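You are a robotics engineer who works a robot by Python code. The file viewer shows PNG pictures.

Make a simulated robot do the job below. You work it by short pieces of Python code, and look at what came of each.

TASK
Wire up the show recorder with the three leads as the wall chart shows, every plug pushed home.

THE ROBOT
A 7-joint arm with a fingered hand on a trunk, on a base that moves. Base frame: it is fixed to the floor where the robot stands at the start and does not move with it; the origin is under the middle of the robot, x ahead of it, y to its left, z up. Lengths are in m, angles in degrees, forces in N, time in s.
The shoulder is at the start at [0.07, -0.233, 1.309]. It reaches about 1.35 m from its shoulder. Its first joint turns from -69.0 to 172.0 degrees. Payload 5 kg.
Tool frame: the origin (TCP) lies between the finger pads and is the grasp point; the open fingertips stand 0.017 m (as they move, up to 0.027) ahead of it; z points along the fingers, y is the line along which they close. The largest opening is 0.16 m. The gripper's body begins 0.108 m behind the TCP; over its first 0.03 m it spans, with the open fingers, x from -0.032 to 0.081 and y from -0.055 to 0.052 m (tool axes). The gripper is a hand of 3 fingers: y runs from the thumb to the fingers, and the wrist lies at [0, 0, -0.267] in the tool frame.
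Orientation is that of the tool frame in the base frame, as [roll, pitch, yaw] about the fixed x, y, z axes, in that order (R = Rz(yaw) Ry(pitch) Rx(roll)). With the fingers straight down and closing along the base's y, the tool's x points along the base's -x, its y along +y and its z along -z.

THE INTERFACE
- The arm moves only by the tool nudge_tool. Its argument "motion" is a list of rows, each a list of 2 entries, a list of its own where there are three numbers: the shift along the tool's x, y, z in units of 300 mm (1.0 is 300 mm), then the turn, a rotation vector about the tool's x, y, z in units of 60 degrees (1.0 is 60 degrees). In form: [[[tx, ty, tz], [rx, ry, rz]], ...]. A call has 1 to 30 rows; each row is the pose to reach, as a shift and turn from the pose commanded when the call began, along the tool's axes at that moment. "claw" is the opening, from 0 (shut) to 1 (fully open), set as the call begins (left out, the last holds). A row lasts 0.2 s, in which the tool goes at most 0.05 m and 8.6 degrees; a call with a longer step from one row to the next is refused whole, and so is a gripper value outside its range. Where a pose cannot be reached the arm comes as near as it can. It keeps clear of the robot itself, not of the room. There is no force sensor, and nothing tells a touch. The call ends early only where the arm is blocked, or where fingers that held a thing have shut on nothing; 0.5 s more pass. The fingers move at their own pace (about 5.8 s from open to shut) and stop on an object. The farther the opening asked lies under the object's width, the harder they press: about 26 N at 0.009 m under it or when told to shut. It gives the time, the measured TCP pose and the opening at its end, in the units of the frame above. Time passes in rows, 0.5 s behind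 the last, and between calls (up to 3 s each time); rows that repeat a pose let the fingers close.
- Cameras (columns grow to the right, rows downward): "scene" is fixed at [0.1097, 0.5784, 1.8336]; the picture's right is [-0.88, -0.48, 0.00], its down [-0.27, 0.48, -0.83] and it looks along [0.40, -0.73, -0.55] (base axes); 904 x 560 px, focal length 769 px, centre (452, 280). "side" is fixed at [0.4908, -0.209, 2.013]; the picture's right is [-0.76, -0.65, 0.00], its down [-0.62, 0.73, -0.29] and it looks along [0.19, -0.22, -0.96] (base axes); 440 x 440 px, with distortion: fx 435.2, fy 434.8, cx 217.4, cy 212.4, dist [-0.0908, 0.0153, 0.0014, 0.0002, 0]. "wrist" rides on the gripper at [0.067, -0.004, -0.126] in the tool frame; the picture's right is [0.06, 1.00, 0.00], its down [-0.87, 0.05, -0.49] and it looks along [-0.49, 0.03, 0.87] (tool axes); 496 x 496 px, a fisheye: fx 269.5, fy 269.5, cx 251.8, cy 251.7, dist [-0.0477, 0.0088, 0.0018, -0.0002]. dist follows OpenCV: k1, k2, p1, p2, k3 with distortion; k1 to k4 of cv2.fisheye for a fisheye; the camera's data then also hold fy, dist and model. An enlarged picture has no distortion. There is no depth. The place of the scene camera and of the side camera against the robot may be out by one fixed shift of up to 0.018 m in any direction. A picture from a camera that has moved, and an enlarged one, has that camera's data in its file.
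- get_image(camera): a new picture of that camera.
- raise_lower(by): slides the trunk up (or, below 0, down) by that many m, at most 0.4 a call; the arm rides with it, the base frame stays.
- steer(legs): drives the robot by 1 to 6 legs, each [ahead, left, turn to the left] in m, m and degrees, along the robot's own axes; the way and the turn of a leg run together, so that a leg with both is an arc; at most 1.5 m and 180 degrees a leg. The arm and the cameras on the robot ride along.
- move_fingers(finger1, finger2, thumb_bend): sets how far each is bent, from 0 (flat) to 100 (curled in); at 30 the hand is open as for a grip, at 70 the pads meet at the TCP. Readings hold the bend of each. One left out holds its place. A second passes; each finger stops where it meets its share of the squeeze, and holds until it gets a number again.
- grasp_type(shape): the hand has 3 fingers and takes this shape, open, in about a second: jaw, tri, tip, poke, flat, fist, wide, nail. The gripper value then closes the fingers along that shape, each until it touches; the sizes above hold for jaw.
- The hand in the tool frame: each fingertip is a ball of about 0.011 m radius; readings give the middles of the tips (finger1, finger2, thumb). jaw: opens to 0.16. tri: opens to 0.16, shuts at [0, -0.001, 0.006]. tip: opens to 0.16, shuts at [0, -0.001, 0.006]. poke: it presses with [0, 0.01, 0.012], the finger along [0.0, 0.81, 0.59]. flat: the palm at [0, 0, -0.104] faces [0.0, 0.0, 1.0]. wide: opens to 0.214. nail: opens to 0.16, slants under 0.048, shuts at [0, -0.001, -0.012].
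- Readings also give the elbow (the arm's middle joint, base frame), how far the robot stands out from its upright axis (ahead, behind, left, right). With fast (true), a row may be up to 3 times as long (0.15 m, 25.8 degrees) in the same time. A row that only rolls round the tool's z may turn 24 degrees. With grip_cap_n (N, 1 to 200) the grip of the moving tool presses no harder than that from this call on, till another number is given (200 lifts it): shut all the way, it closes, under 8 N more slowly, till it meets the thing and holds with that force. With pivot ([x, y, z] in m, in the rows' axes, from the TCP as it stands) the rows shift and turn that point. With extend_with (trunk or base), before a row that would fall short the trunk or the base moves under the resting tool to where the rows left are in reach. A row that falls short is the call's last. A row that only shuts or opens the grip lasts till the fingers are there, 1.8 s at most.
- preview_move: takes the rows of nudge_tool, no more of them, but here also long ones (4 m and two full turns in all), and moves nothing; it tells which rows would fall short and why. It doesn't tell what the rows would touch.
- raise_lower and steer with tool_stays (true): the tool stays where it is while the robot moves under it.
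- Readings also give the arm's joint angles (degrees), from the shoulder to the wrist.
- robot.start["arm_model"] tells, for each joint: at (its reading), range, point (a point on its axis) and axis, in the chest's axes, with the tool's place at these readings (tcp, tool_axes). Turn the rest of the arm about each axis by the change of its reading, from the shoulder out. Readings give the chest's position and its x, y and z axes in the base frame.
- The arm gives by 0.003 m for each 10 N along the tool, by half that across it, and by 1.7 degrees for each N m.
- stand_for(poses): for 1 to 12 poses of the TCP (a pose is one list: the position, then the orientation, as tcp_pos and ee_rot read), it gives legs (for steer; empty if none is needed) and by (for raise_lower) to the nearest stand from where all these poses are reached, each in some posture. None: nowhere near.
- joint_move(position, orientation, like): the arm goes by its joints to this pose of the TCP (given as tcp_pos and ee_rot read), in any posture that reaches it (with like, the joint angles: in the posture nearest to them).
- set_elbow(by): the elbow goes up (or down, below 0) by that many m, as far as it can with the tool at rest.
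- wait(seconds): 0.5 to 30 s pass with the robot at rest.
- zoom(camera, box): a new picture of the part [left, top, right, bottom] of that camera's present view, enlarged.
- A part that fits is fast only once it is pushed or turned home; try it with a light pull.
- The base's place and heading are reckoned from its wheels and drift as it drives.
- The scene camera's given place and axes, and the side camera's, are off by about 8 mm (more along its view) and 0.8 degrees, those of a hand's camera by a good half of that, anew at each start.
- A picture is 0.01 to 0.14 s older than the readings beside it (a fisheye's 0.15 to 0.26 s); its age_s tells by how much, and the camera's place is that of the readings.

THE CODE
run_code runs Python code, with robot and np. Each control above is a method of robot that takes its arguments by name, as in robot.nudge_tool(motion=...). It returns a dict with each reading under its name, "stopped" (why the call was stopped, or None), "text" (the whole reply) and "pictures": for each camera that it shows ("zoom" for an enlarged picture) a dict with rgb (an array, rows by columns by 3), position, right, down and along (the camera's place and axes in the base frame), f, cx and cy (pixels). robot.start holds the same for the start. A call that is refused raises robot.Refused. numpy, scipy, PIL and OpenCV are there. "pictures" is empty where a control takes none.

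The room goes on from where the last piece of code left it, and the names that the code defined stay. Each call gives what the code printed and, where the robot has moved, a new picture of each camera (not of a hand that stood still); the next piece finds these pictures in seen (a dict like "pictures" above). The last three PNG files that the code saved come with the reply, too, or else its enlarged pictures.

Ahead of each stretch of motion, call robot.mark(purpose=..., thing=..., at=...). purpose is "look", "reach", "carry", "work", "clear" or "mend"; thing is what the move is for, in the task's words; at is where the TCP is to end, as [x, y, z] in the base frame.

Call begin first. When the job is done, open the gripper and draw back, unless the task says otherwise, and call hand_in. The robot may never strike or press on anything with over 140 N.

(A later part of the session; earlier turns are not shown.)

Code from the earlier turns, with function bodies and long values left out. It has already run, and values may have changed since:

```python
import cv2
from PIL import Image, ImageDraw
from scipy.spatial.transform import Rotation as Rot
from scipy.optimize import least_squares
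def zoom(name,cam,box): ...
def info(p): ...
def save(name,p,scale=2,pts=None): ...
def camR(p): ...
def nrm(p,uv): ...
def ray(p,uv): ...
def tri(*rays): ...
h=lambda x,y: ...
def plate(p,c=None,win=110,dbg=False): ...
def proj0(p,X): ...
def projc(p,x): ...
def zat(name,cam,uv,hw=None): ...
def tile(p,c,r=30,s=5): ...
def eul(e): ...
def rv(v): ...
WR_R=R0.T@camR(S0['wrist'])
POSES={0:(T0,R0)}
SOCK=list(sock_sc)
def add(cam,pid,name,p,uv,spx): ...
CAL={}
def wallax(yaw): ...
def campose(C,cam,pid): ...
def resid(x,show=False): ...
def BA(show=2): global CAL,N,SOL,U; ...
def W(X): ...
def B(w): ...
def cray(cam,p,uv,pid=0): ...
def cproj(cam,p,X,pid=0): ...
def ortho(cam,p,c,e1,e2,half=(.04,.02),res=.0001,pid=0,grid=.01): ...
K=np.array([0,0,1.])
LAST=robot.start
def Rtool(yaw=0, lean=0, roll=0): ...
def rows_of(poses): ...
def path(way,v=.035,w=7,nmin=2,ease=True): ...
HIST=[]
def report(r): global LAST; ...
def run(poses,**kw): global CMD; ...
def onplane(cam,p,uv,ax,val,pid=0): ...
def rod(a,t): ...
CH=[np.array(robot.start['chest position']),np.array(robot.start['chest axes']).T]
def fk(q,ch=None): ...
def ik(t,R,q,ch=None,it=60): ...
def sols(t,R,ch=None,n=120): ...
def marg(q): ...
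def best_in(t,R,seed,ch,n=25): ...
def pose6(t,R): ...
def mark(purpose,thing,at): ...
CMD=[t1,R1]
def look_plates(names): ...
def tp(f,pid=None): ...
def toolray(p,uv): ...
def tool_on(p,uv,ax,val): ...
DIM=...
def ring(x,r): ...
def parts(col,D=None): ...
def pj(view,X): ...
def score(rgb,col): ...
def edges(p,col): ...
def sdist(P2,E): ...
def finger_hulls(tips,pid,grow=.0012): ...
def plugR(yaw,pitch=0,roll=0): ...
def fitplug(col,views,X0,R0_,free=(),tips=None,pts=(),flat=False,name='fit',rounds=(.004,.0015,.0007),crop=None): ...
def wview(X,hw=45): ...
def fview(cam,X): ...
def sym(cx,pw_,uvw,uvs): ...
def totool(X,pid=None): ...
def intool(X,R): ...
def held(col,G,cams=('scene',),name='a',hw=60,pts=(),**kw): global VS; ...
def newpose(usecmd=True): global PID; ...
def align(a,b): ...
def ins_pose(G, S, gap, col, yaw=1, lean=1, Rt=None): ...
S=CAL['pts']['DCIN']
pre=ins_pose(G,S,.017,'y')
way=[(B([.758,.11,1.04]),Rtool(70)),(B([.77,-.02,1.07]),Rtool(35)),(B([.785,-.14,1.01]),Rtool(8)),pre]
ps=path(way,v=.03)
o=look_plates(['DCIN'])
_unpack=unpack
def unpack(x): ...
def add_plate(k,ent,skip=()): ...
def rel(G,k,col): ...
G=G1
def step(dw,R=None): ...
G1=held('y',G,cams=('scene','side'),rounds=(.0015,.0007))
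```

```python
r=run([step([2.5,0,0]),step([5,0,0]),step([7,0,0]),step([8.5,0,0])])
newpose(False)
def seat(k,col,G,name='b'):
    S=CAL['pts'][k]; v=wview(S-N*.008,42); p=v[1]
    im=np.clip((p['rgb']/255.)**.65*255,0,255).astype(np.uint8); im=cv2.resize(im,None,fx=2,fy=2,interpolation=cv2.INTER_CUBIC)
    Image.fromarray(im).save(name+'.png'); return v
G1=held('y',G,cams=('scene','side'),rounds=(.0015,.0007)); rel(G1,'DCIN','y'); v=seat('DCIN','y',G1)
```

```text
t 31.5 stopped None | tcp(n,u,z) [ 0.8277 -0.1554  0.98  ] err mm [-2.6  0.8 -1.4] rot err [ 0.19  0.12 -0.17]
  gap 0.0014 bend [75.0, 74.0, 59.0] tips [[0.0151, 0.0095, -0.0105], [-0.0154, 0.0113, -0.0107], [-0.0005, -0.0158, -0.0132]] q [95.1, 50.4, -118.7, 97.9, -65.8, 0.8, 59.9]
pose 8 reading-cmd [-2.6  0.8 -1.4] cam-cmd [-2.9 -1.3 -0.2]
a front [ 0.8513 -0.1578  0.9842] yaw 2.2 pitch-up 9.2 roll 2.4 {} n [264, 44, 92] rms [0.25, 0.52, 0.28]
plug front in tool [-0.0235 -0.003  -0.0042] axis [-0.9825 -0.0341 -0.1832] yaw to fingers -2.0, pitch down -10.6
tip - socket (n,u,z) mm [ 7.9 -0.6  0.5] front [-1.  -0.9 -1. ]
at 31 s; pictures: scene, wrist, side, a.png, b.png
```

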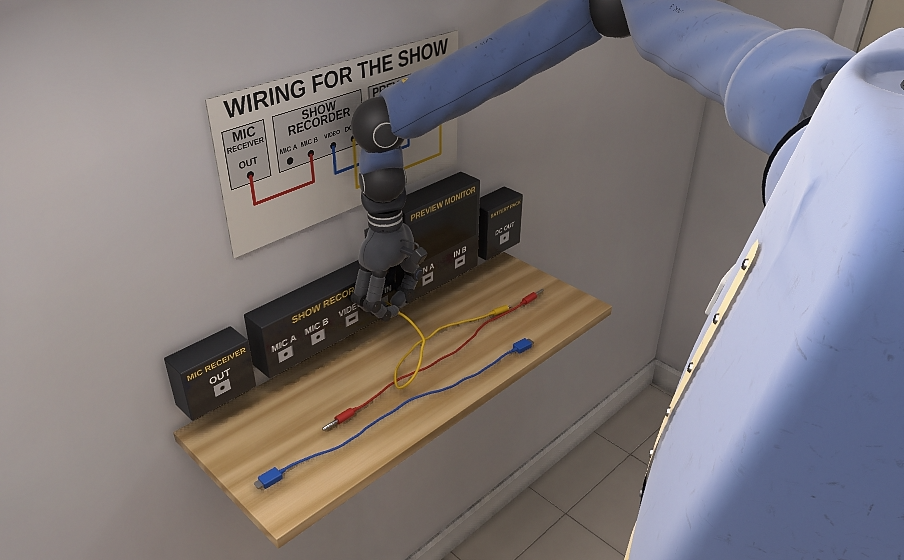

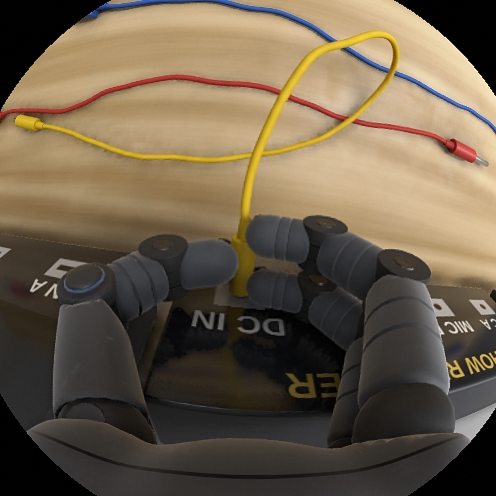

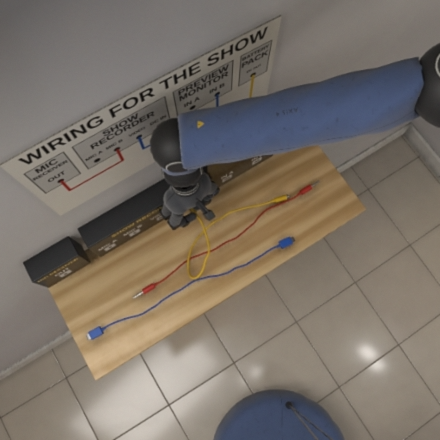

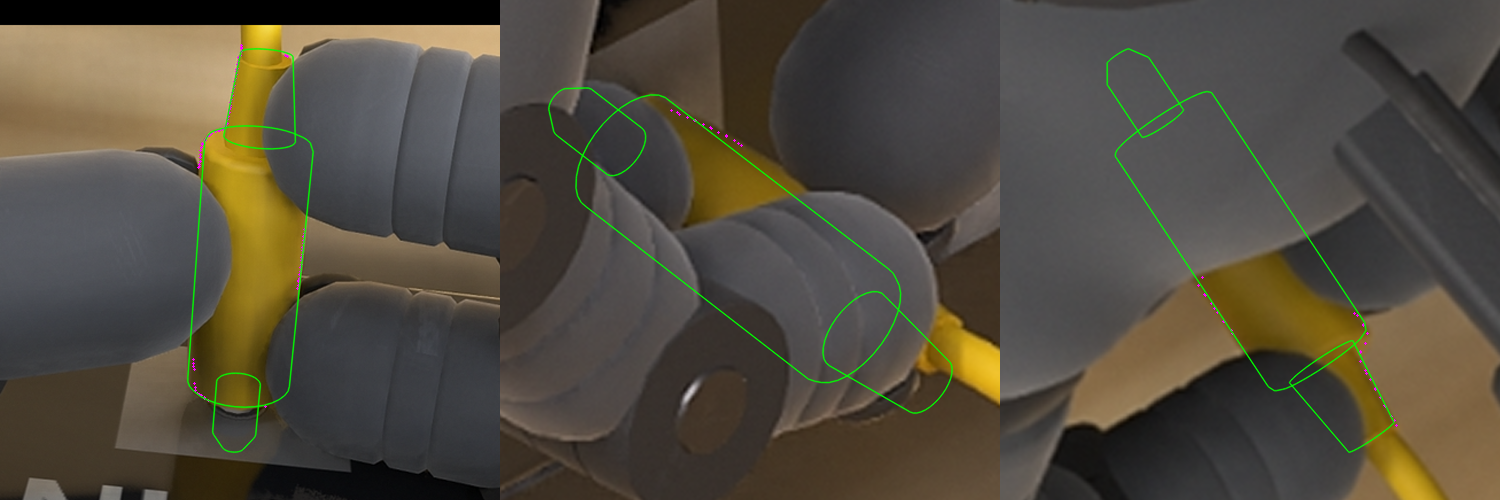

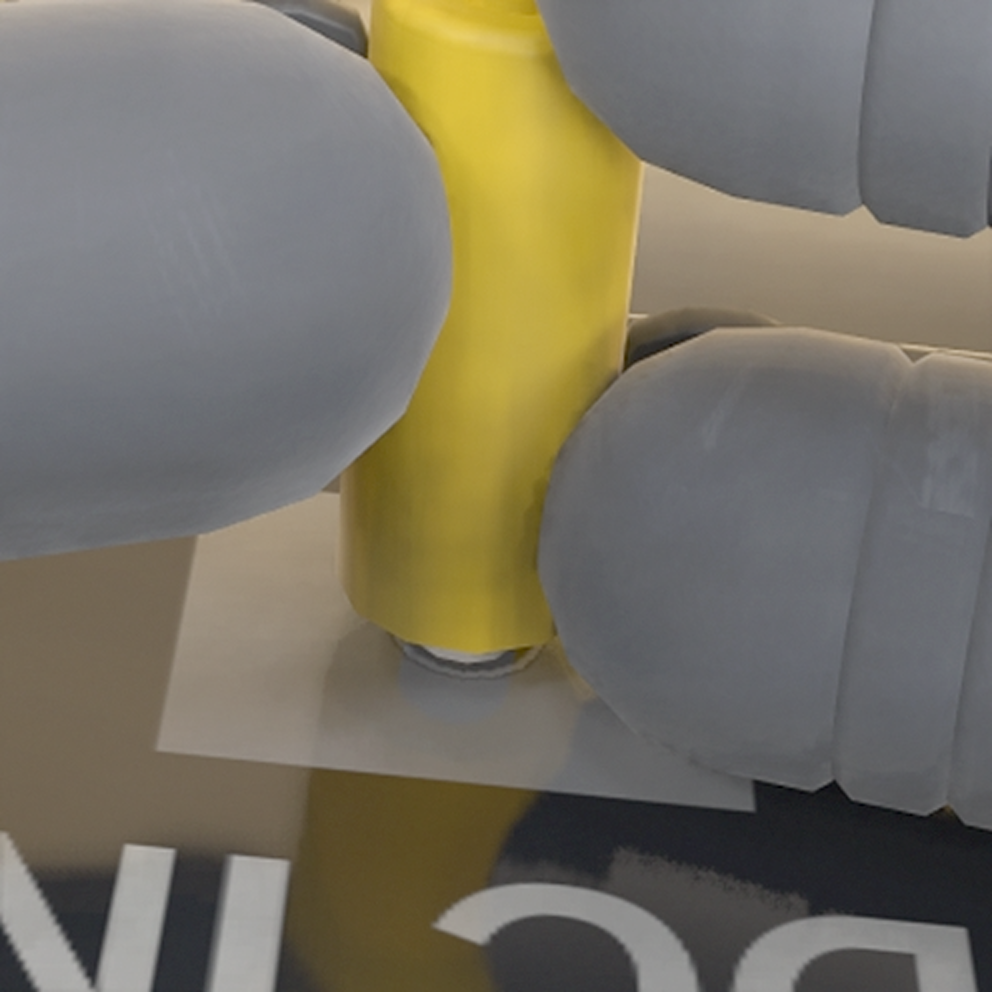

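```python
mark('work','yellow plug into DC IN',step([-8.5,0,-3])[0])
r=run([step([-1.5,0,0]),step([-2,0,0]),step([-2,0,0]),step([-5.5,-.3,-1.5]),step([-8.5,-.6,-3])],claw=.11)
newpose()
S=CAL['pts']['DCIN']
def seated(k,col,gap=.001,cams=('scene','side'),hw=62,name='a',tips=True):
    S=CAL['pts'][k]; c=S-N*.018
    vs=([wview(c,hw)] if hw else [])+[fview(cam,c) for cam in cams]
    global VS; VS=vs
    X,R,_=fitplug(col,vs,S-N*gap,plugR(0),tips=LAST['fingertips'] if tips else None,name=name,rounds=(.003,.0015,.0007))
    print('front - socket mm',(W(X-S)*1000).round(1)); return X,R
X,R=seated('DCIN','y',.003); G1=intool(X,R); save('b',VS[0][1],2)
```

```text
t 32.8 stopped None | tcp(n,u,z) [ 0.8221 -0.1565  0.9777] err mm [ 0.3  0.3 -0.7] rot err [ 0.09 -0.08 -0.17]
  gap 0.0188 bend [71.0, 71.0, 57.0] tips [[0.0152, 0.0194, -0.0121], [-0.0148, 0.0205, -0.0109], [-0.0002, -0.0208, -0.0135]] q [95.0, 50.9, -118.6, 98.9, -65.7, 0.1, 60.3]
pose 9 reading-cmd [ 0.3  0.3 -0.7] cam-cmd [ 0.4  0.  -0.3]
a front [ 0.8487 -0.1567  0.9844] yaw -1.1 pitch-up 1.8 roll 0.0 {} n [713, 210, 153] rms [0.24, 0.23, 0.31]
front - socket mm [-3.6  0.2 -0.8]
plug front in tool [-0.0264 -0.0019 -0.0069] axis [-0.9947 -0.0889 -0.0525] yaw to fingers -5.1, pitch down -3.0
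at 33 s; pictures: scene, wrist, side, a.png, b.png
```

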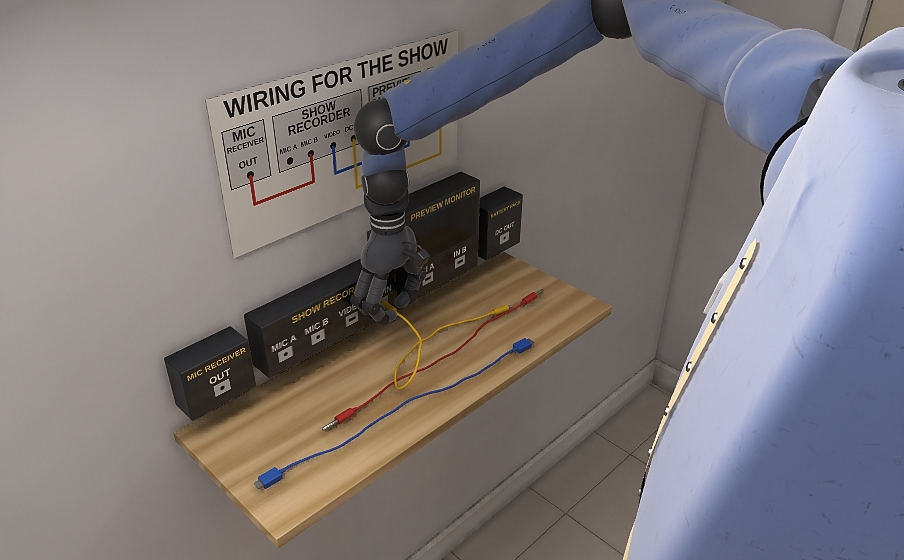

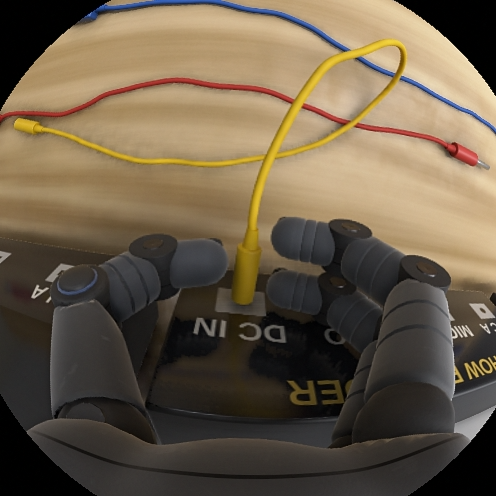

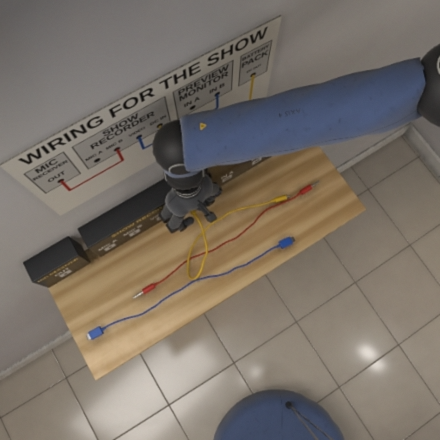

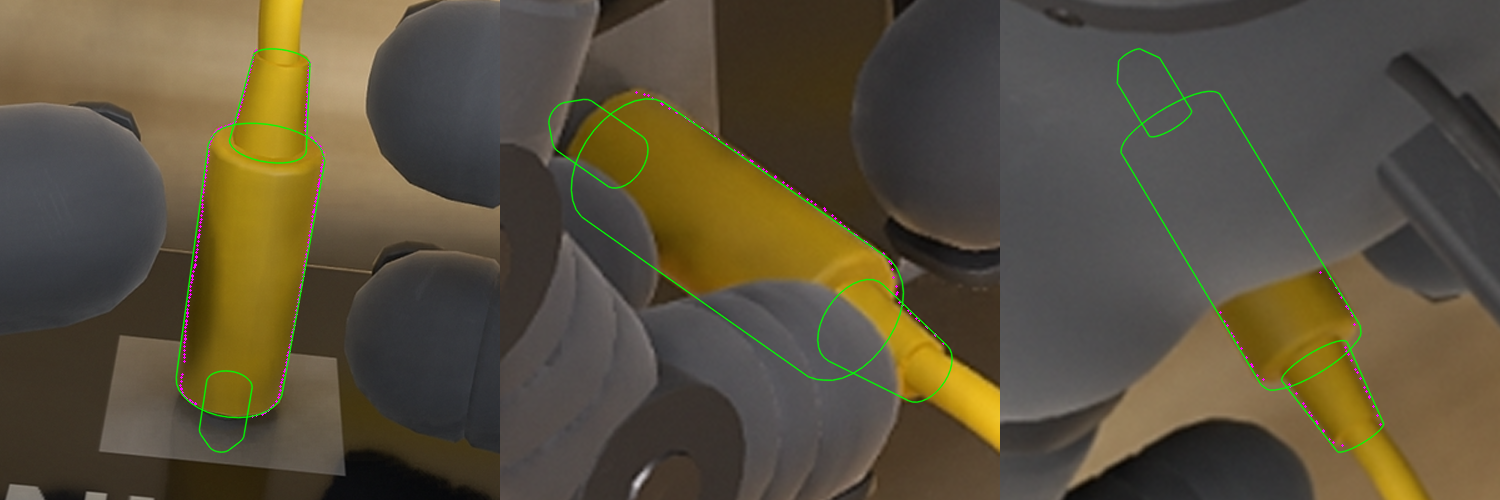

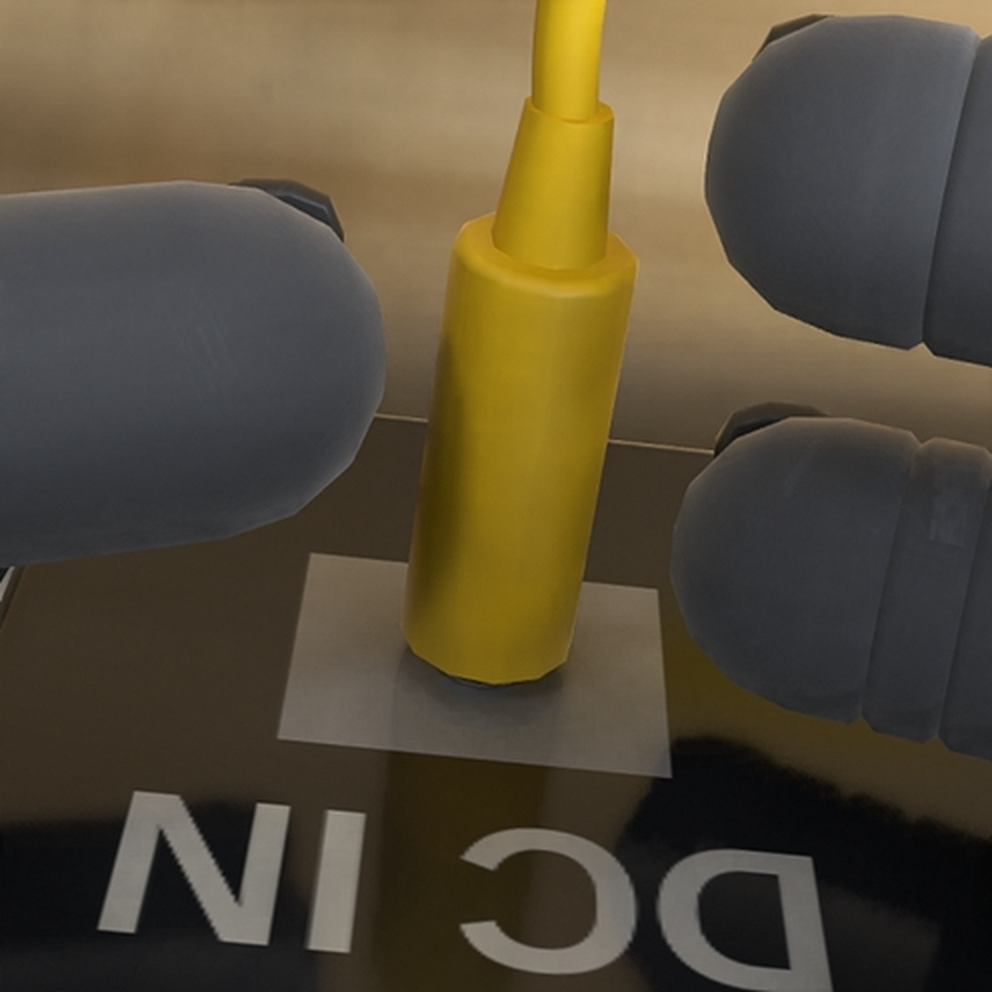

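```python
def manual_plate(k,p,pts):
    for uv in pts:
        q=np.array(h(*uv)); pr=np.array([cproj('wrist',p,CAL['pts'][f'{k}#{i}'],PID) for i in range(4)])
        add('wrist',PID,f'{k}#{np.argmin(np.linalg.norm(pr-q,axis=1))}',p,q,.6)
manual_plate('DCIN',VS[0][1],[(311,553),(657,589),(672,777),(277,738)]); BA()
X,R=seated('DCIN','y',.002); G1=intool(X,R)
p=VS[1][1]; Image.fromarray((255*(p['rgb'][160:400,320:600]/255.)**.6).astype(np.uint8)).resize((1120,960),Image.BICUBIC).save('b.png')
```

```text
cost 14.5 n 55
scene [ 0.0046 -0.0032 -0.0145] [-0.26  1.22  0.2 ] +- [0.0027 0.0013 0.0025]
side [-0.0017  0.0076 -0.0099] [ 0.08 -0.2  -0.1 ] +- [0.0022 0.0019 0.0013]
wrist [0.0033 0.0028 0.0019] [ 0.24 -0.05  0.29] +- [0.0004 0.0004 0.0005]
yaw -17.46 n,z [0.8521 0.9848] +- 0.08 [0.0004 0.0006 0.0011] u [ 0.1811  0.0594 -0.0085 -0.0844 -0.1564 -0.2732 -0.3631 -0.4979]
a front [ 0.8498 -0.1562  0.9842] yaw -0.9 pitch-up 1.8 roll 0.0 {} n [721, 223, 157] rms [0.2, 0.14, 0.18]
front - socket mm [-2.3  0.2 -0.6]
plug front in tool [-0.0269 -0.0018 -0.006 ] axis [-0.9948 -0.0866 -0.053 ] yaw to fingers -5.0, pitch down -3.0
at 33 s; pictures: a.png, b.png
```

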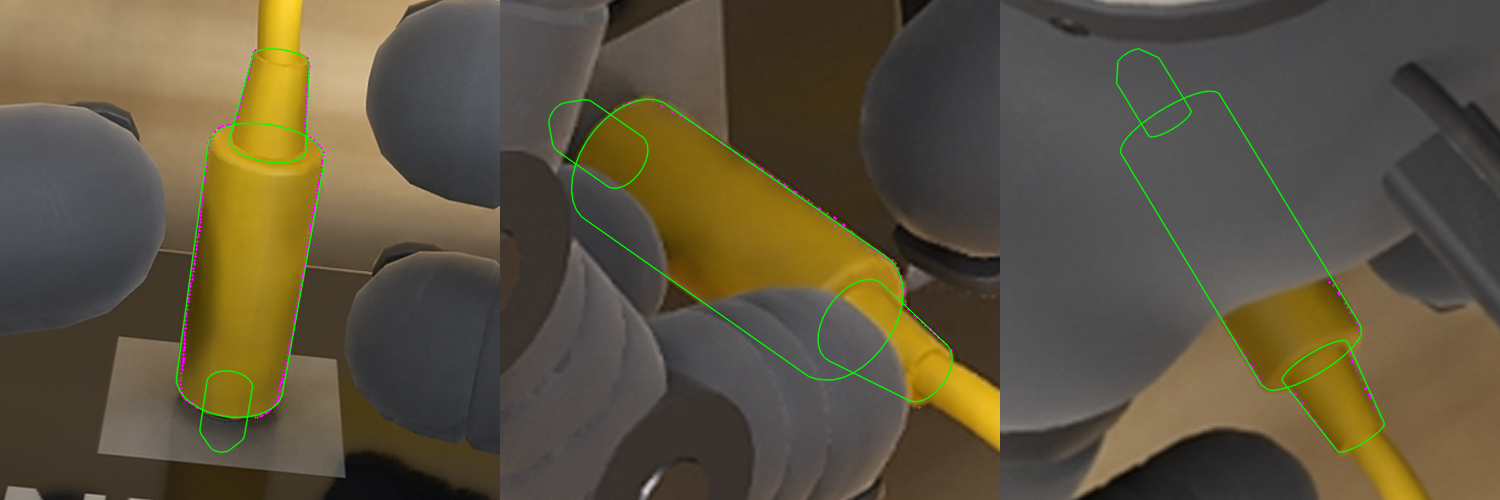

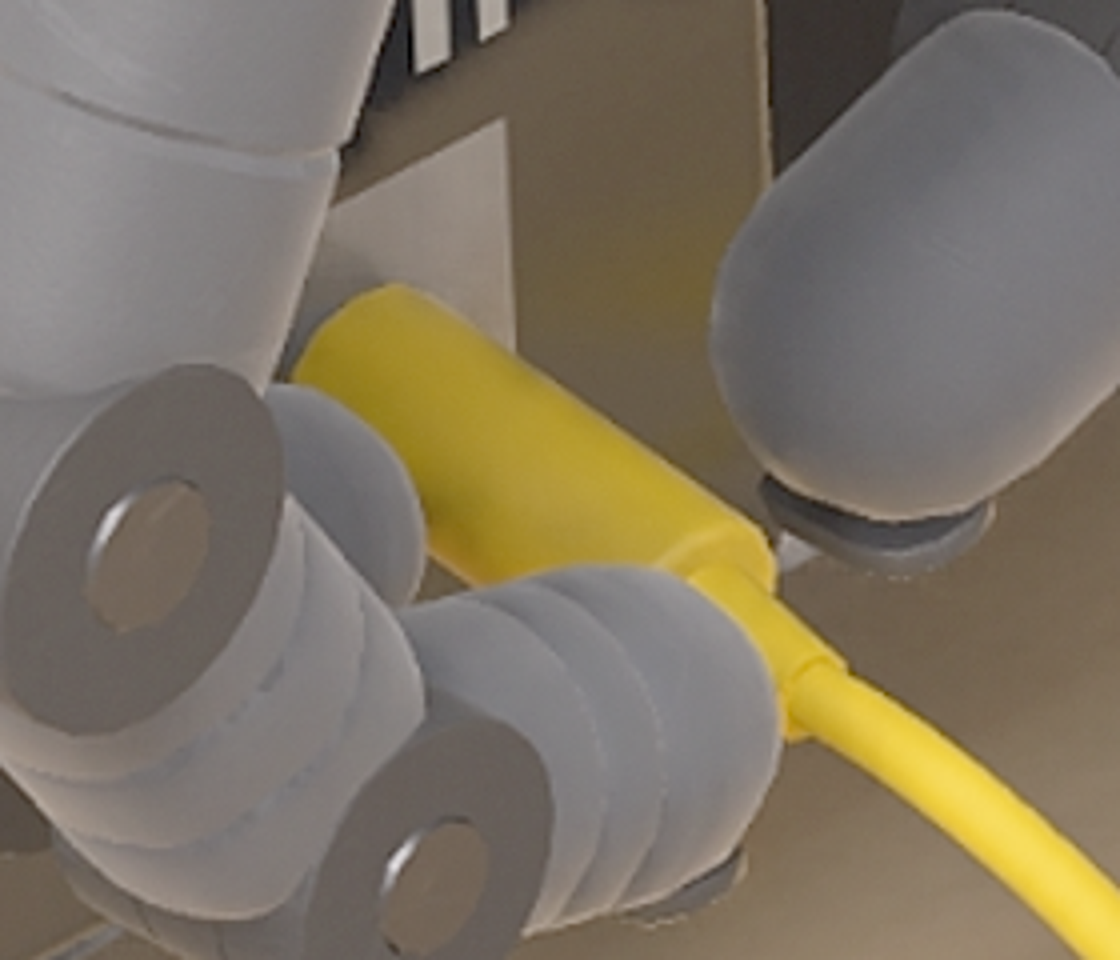

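```python
p1=step([-.5,1.3,-2.5])
r=run([p1]*4,claw=0,grip_cap_n=25)
newpose(); X,R=seated('DCIN','y',.002); G1=intool(X,R); save('c',VS[0][1],2)
r=run([step([2,0,0]),step([4,0,0]),step([5.5,0,0])])
newpose(False); X,R=seated('DCIN','y',.001); G1=intool(X,R); save('b',VS[0][1],2)
```

```text
t 34.1 stopped None | tcp(n,u,z) [ 0.8205 -0.1554  0.9754] err mm [-0.9 -0.3 -0.5] rot err [ 0.09 -0.08 -0.17]
  gap 0.0044 bend [74.0, 74.0, 60.0] tips [[0.0141, 0.0113, -0.0126], [-0.0152, 0.0118, -0.0122], [0.0, -0.0141, -0.0143]] q [94.8, 50.8, -118.6, 98.9, -65.6, 0.0, 60.4]
pose 10 reading-cmd [-0.9 -0.3 -0.5] cam-cmd [ 0.6 -0.   1.4]
a front [ 0.8503 -0.1561  0.9839] yaw -0.5 pitch-up 1.7 roll 0.0 {} n [260, 99, 58] rms [0.27, 0.14, 0.27]
front - socket mm [-1.8  0.3 -0.9]
plug front in tool [-0.0287 -0.003  -0.0083] axis [-0.9955 -0.0794 -0.0511] yaw to fingers -4.6, pitch down -2.9
t 34.9 stopped None | tcp(n,u,z) [ 0.822  -0.156   0.9752] err mm [-4.9 -0.9 -0.7] rot err [ 0.09 -0.08 -0.17]
  gap 0.0027 bend [74.0, 74.0, 60.0] tips [[0.0156, 0.0107, -0.0119], [-0.0152, 0.0118, -0.0122], [0.0, -0.0141, -0.0143]] q [94.6, 50.6, -118.5, 98.3, -65.6, 0.2, 60.1]
pose 11 reading-cmd [-4.9 -0.9 -0.7] cam-cmd [-5.4 -1.  -0.6]
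a front [ 0.8508 -0.1569  0.9841] yaw -1.5 pitch-up 15.8 roll 0.2 {} n [264, 69, 60] rms [0.18, 0.5, 0.15]
front - socket mm [-1.3 -0.5 -0.7]
plug front in tool [-0.0288 -0.003  -0.0095] axis [-0.9507 -0.0954 -0.2951] yaw to fingers -5.5, pitch down -17.2
at 35 s; pictures: scene, wrist, side, c.png, a.png, b.png
```

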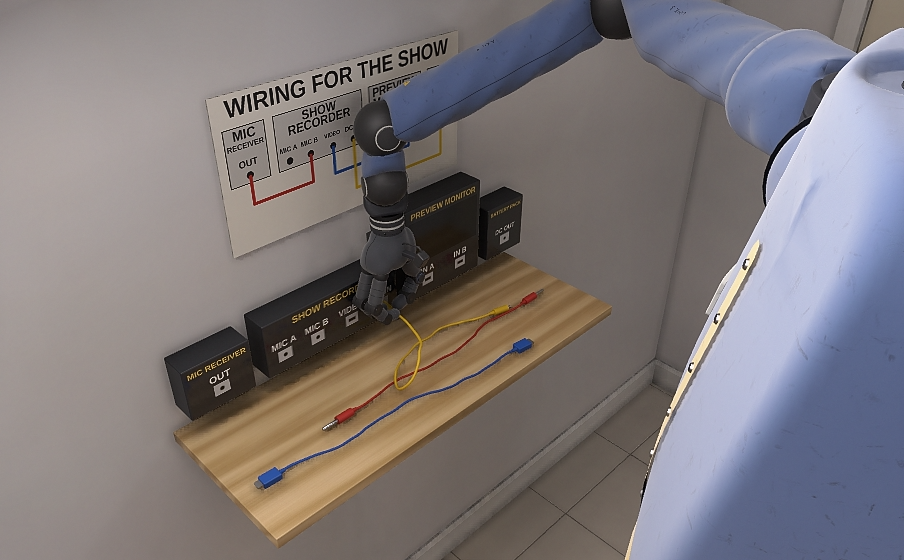

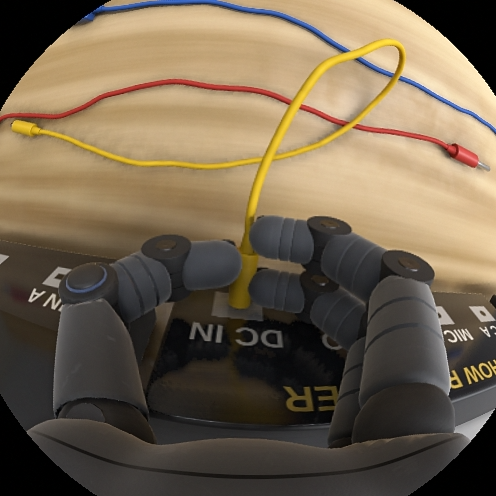

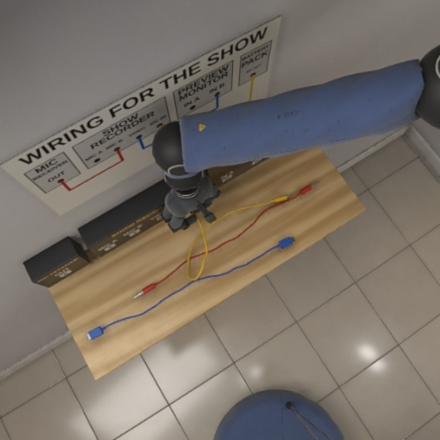

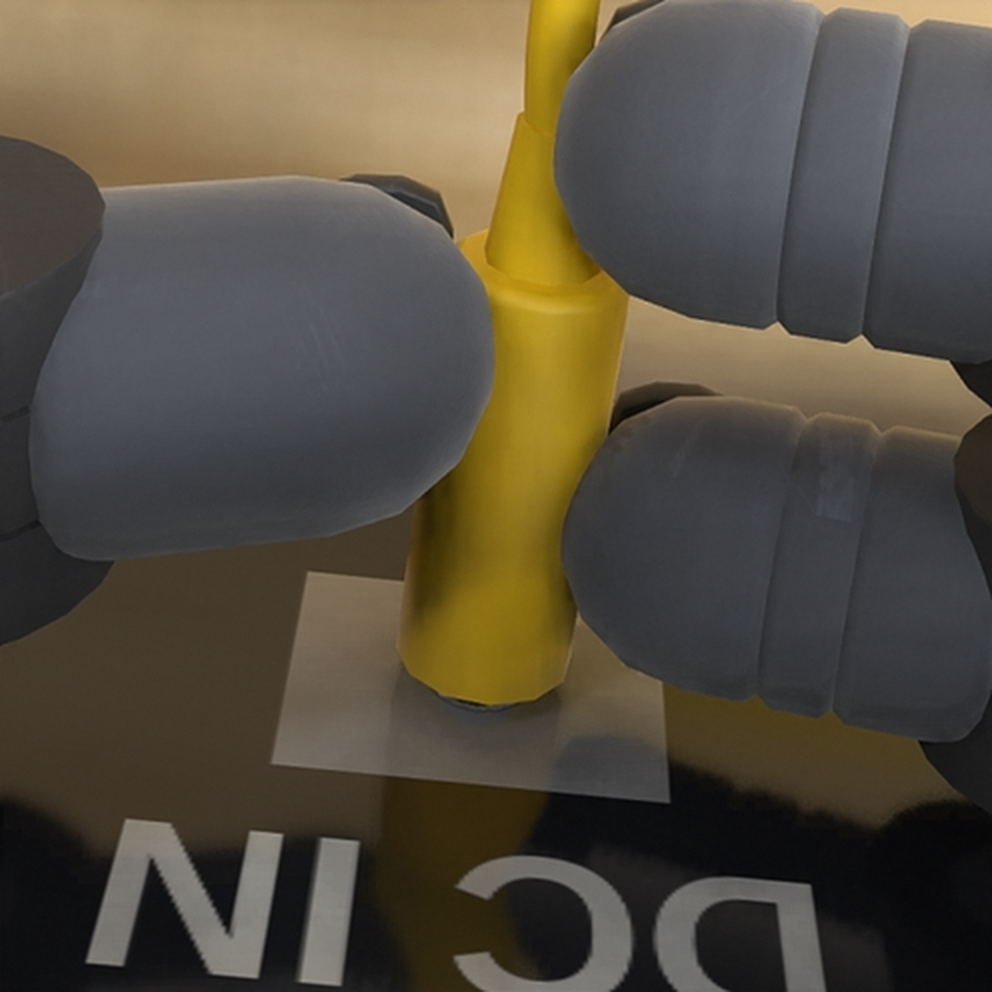

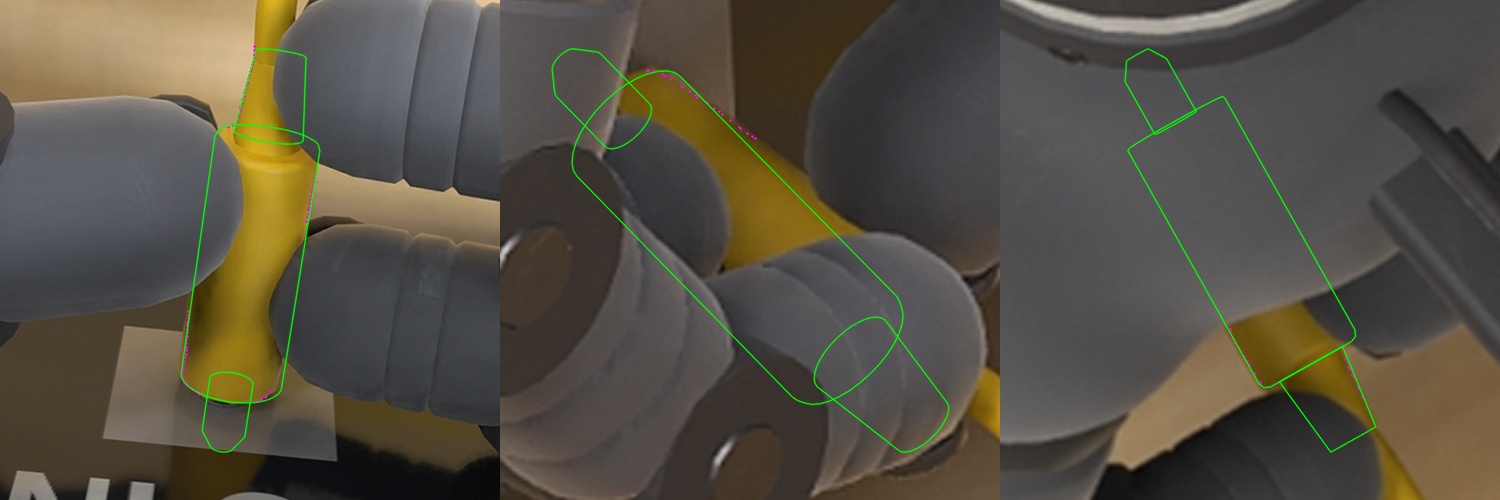

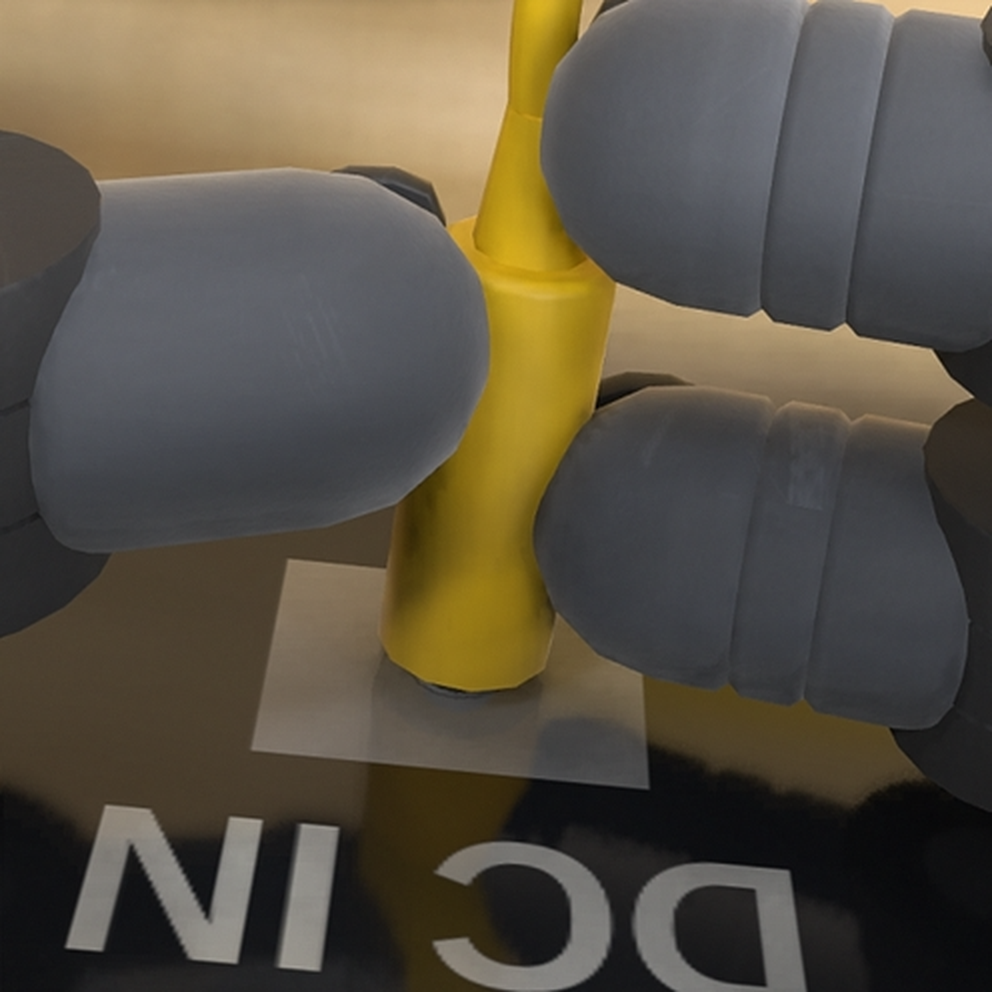

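```python
print('chest',W(np.array(LAST['chest position'])))
def gapview(k,name='b',hw=42):
    v=wview(CAL['pts'][k]-N*.012,hw); p=v[1]
    im=(255*(p['rgb']/255.)**.7).astype(np.uint8); Image.fromarray(cv2.resize(im,None,fx=2,fy=2,interpolation=cv2.INTER_CUBIC)).save(name+'.png'); return v
r=run([step([2,0,0]),step([3.5,0,0]),step([5,0,0])])
print('chest',W(np.array(LAST['chest position'])))
newpose(False); v=gapview('DCIN',hw=55)
```

```text
chest [ 0.0058 -0.005   1.5085]
t 35.7 stopped None | tcp(n,u,z) [ 0.8255 -0.1556  0.9749] err mm [-6.4 -0.5 -1. ] rot err [ 0.1  -0.08 -0.27]
  gap 0.0028 bend [74.0, 74.0, 60.0] tips [[0.0149, 0.0107, -0.0111], [-0.0152, 0.0118, -0.0122], [0.0, -0.0141, -0.0143]] q [94.5, 50.4, -118.5, 97.7, -65.6, 0.4, 59.7]
chest [ 0.0052 -0.0058  1.5089]
pose 12 reading-cmd [-6.4 -0.5 -1. ] cam-cmd [-6.2 -0.8  0.5]
at 36 s; pictures: scene, wrist, side, b.png
```

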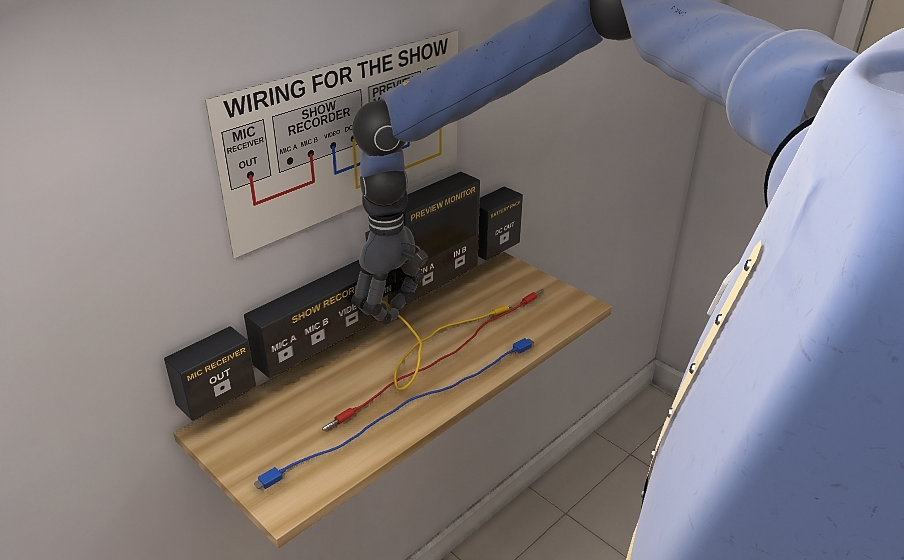

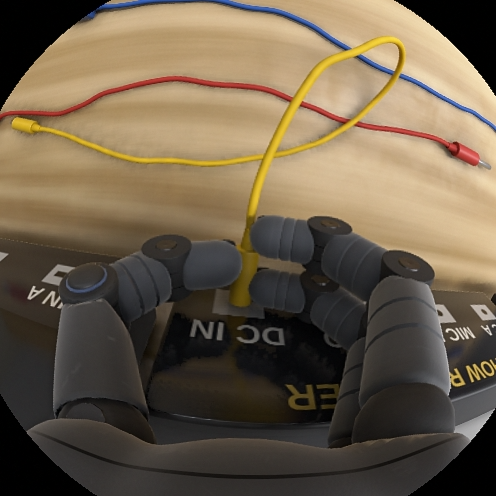

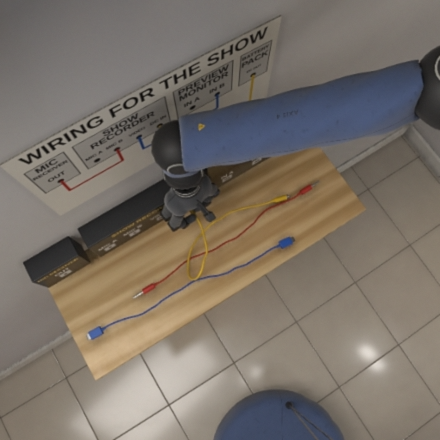

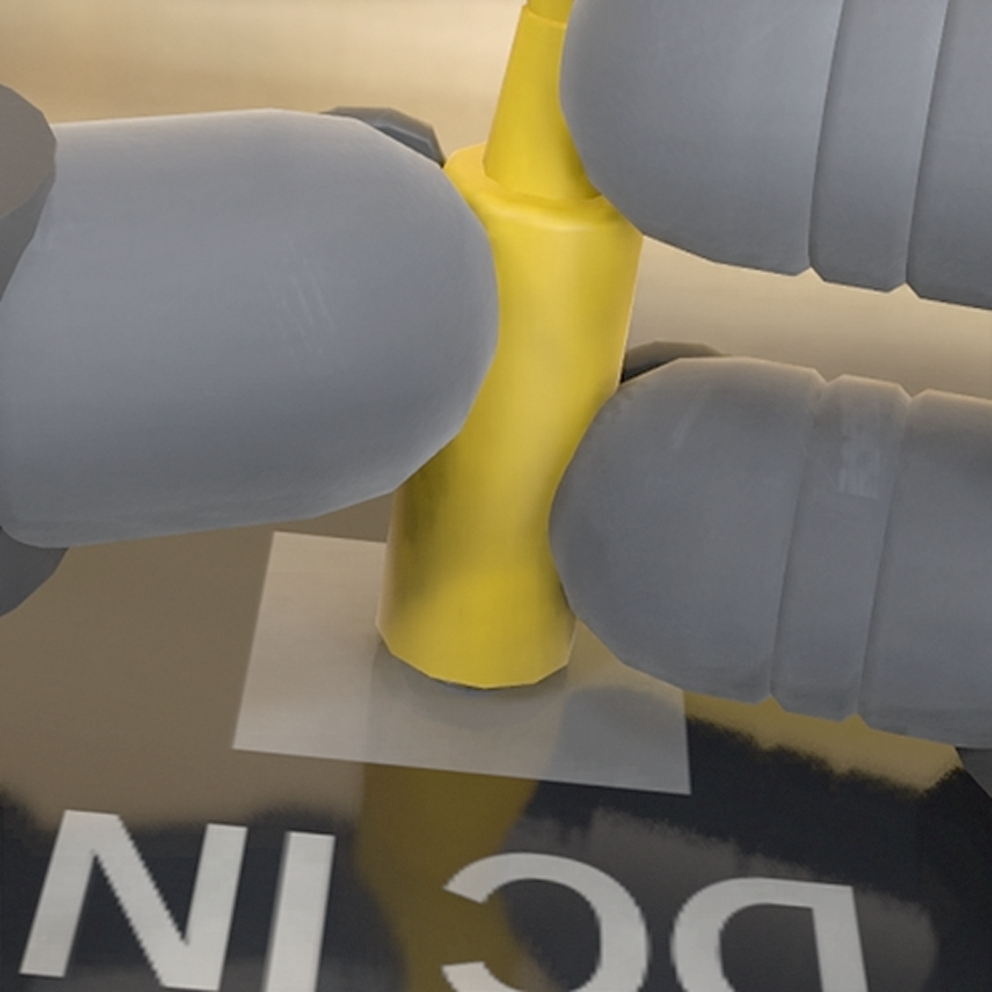

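```python
print(LAST['text'])
for q in ([95.6,51.3,-119,101,-65.8,-.3,61.9],[95.4,50.8,-118.8,99,-65.8,.4,60.5],[95.1,50.4,-118.7,97.9,-65.8,.8,59.9],[95.0,50.9,-118.6,98.9,-65.7,.1,60.3],[94.8,50.8,-118.6,98.9,-65.6,0,60.4],[94.6,50.6,-118.5,98.3,-65.6,.2,60.1],[94.5,50.4,-118.5,97.7,-65.6,.4,59.7]):
    print(W(fk(q,[CH[0]+K*.2,CH[1]])[0]))
for a in HIST[-7:]: print(W(a[0]),W(a[2]))
def hand_from_plate(k,p,pts,pid=None):
    pid=pid or PID; t,R=CAL['pose'][pid]
    pr=np.array([cproj('wrist',p,CAL['pts'][f'{k}#{i}'],pid) for i in range(4)]); q=np.array([h(*a) for a in pts])
    idx=[np.argmin(np.linalg.norm(pr-a,axis=1)) for a in q]
    f=lambda x:np.concatenate([cproj('wrist',p,CAL['pts'][f'{k}#{i}']-x,pid)-a for i,a in zip(idx,q)])
    s=least_squares(f,np.zeros(3),x_scale=1e-3); print('hand by plate',W(t+s.x),'res',np.abs(s.fun).max().round(2)); return t+s.x
hand_from_plate('DCIN',VS[0][1],[(288,559),(251,750),(650,789)],11)
hand_from_plate('DCIN',v[1],[(275,532),(233,748),(691,794)])
print('pose9',W(CAL['pose'][9][0]))
p=fview('scene',CAL['pts']['DCIN']-N*.018)[1]; Image.fromarray((255*(p['rgb'][160:400,320:600]/255.)**.6).astype(np.uint8)).resize((1120,960),Image.BICUBIC).save('b.png')
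```

```text
time: 35.7
tcp_pos: [0.7408, -0.3961, 0.9749]
ee_rot: [180.0, -1.2, 166.8]
finger_gap: 0.0028
shape: nail
bend: [74.0, 74.0, 60.0]
fingertips: [[0.0149, 0.0107, -0.0111], [-0.0152, 0.0118, -0.0122], [0.0, -0.0141, -0.0143]]
joint angles: [94.5, 50.4, -118.5, 97.7, -65.6, 0.4, 59.7]
elbow: [0.4545, -0.644, 1.5218]
joints allow a turn about the tool's z of: [110.0, -240.0]
trunk travel left (down, up): [-0.899, 0.041]
robot x, y, heading: [-0.0028, -0.0012, 0.1]
stands out: [0.816, 0.28, 0.28, 0.749]
chest position: [0.0032, -0.0071, 1.5089]
chest axes: [[1.0, -0.0001, -0.0022], [0.0001, 1.0, 0.0041], [0.0022, -0.0041, 1.0]]
[ 0.8033 -0.1497  0.9878]
[ 0.8169 -0.1512  0.9874]
[ 0.8225 -0.1512  0.985 ]
[ 0.8169 -0.1522  0.9842]
[ 0.8158 -0.1513  0.9819]
[ 0.8188 -0.1513  0.9805]
[ 0.8222 -0.1519  0.9795]
[ 0.8094 -0.1542  0.9823] [ 0.8098 -0.153   0.9825]
[ 0.8219 -0.1558  0.9814] [ 0.8204 -0.1552  0.9815]
[ 0.8304 -0.1558  0.9814] [ 0.8278 -0.155   0.98  ]
[ 0.8219 -0.1564  0.9784] [ 0.8222 -0.156   0.9777]
[ 0.8214 -0.1551  0.9759] [ 0.8205 -0.1554  0.9754]
[ 0.8269 -0.1551  0.9759] [ 0.822  -0.156   0.9752]
[ 0.8319 -0.1551  0.9759] [ 0.8255 -0.1556  0.9749]
hand by plate [ 0.8213 -0.155   0.9762] res 0.05
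hand by plate [ 0.8235 -0.1554  0.9759] res 0.16
pose9 [ 0.8226 -0.1564  0.9788]
at 36 s; pictures: b.png
```

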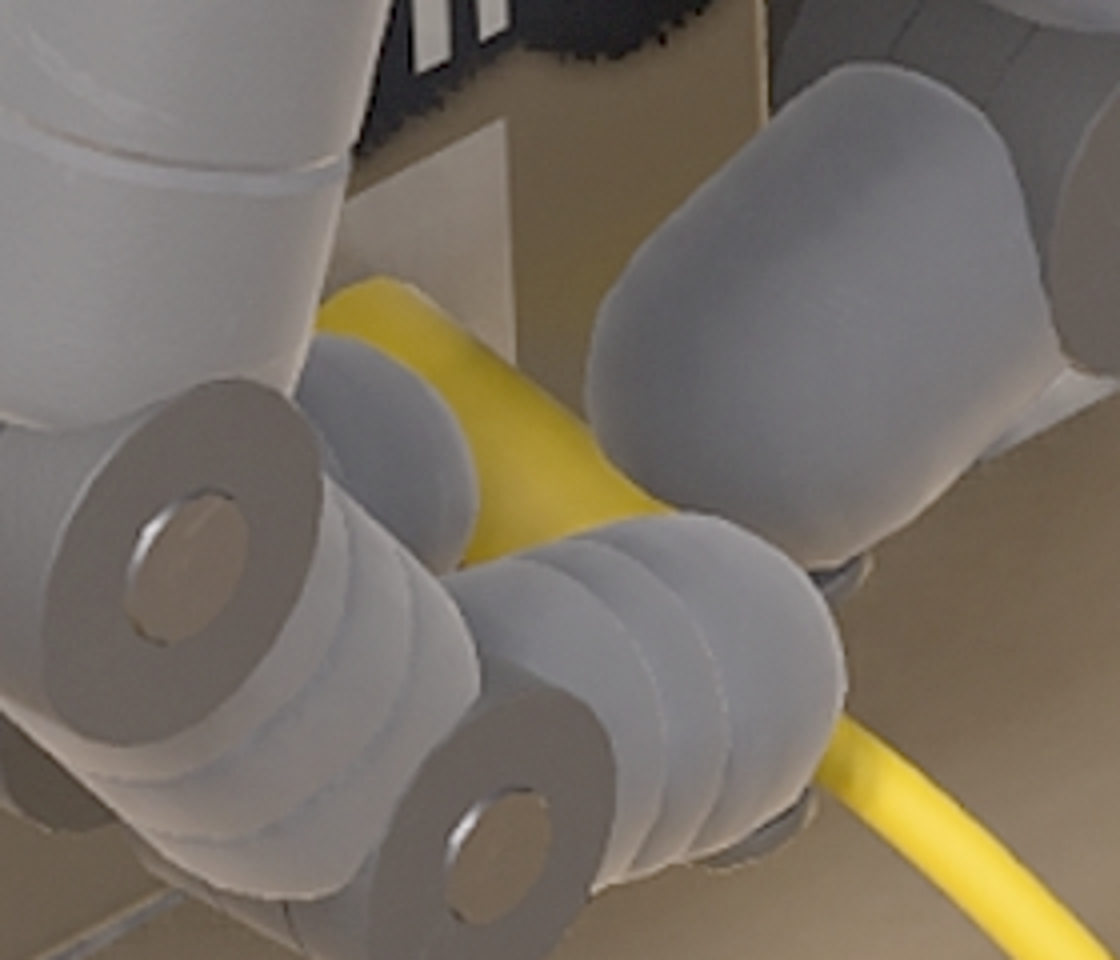

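```python
SCB=p
mark('work','light pull on the yellow plug in DC IN',step([-11.5,0,0])[0])
r=run([step([-4,0,0]),step([-8,0,0]),step([-10,0,0]),step([-11.5,0,0])])
newpose(False); v=gapview('DCIN',name='a',hw=55)
def give(): 
    print('cmd - fk (mm)',(W(CMD[0]-fk(LAST['joint angles'],[CH[0]+K*.2,CH[1]])[0])*1000).round(1),'chest',W(np.array(LAST['chest position'])))
give()
def scview(k,name='b'):
    p=fview('scene',CAL['pts'][k]-N*.018)[1]; Image.fromarray((255*(p['rgb'][160:400,320:600]/255.)**.6).astype(np.uint8)).resize((1120,960),Image.BICUBIC).save(name+'.png'); return p
p=scview('DCIN')
```

```text
t 36.8 stopped None | tcp(n,u,z) [ 0.8252 -0.1552  0.9776] err mm [ 4.8 -0.1  1.7] rot err [-0.01 -0.18 -0.17]
  gap 0.0024 bend [74.0, 74.0, 60.0] tips [[0.0147, 0.0106, -0.0118], [-0.0152, 0.0118, -0.0122], [0.0002, -0.0131, -0.0126]] q [94.7, 50.9, -118.1, 98.8, -65.8, -0.2, 60.3]
pose 13 reading-cmd [ 4.8 -0.1  1.7] cam-cmd [ 3.6 -0.9  0.4]
cmd - fk (mm) [ 1.7 -4.5 -8.5] chest [ 0.0104 -0.0057  1.5082]
at 37 s; pictures: scene, wrist, side, a.png, b.png
```

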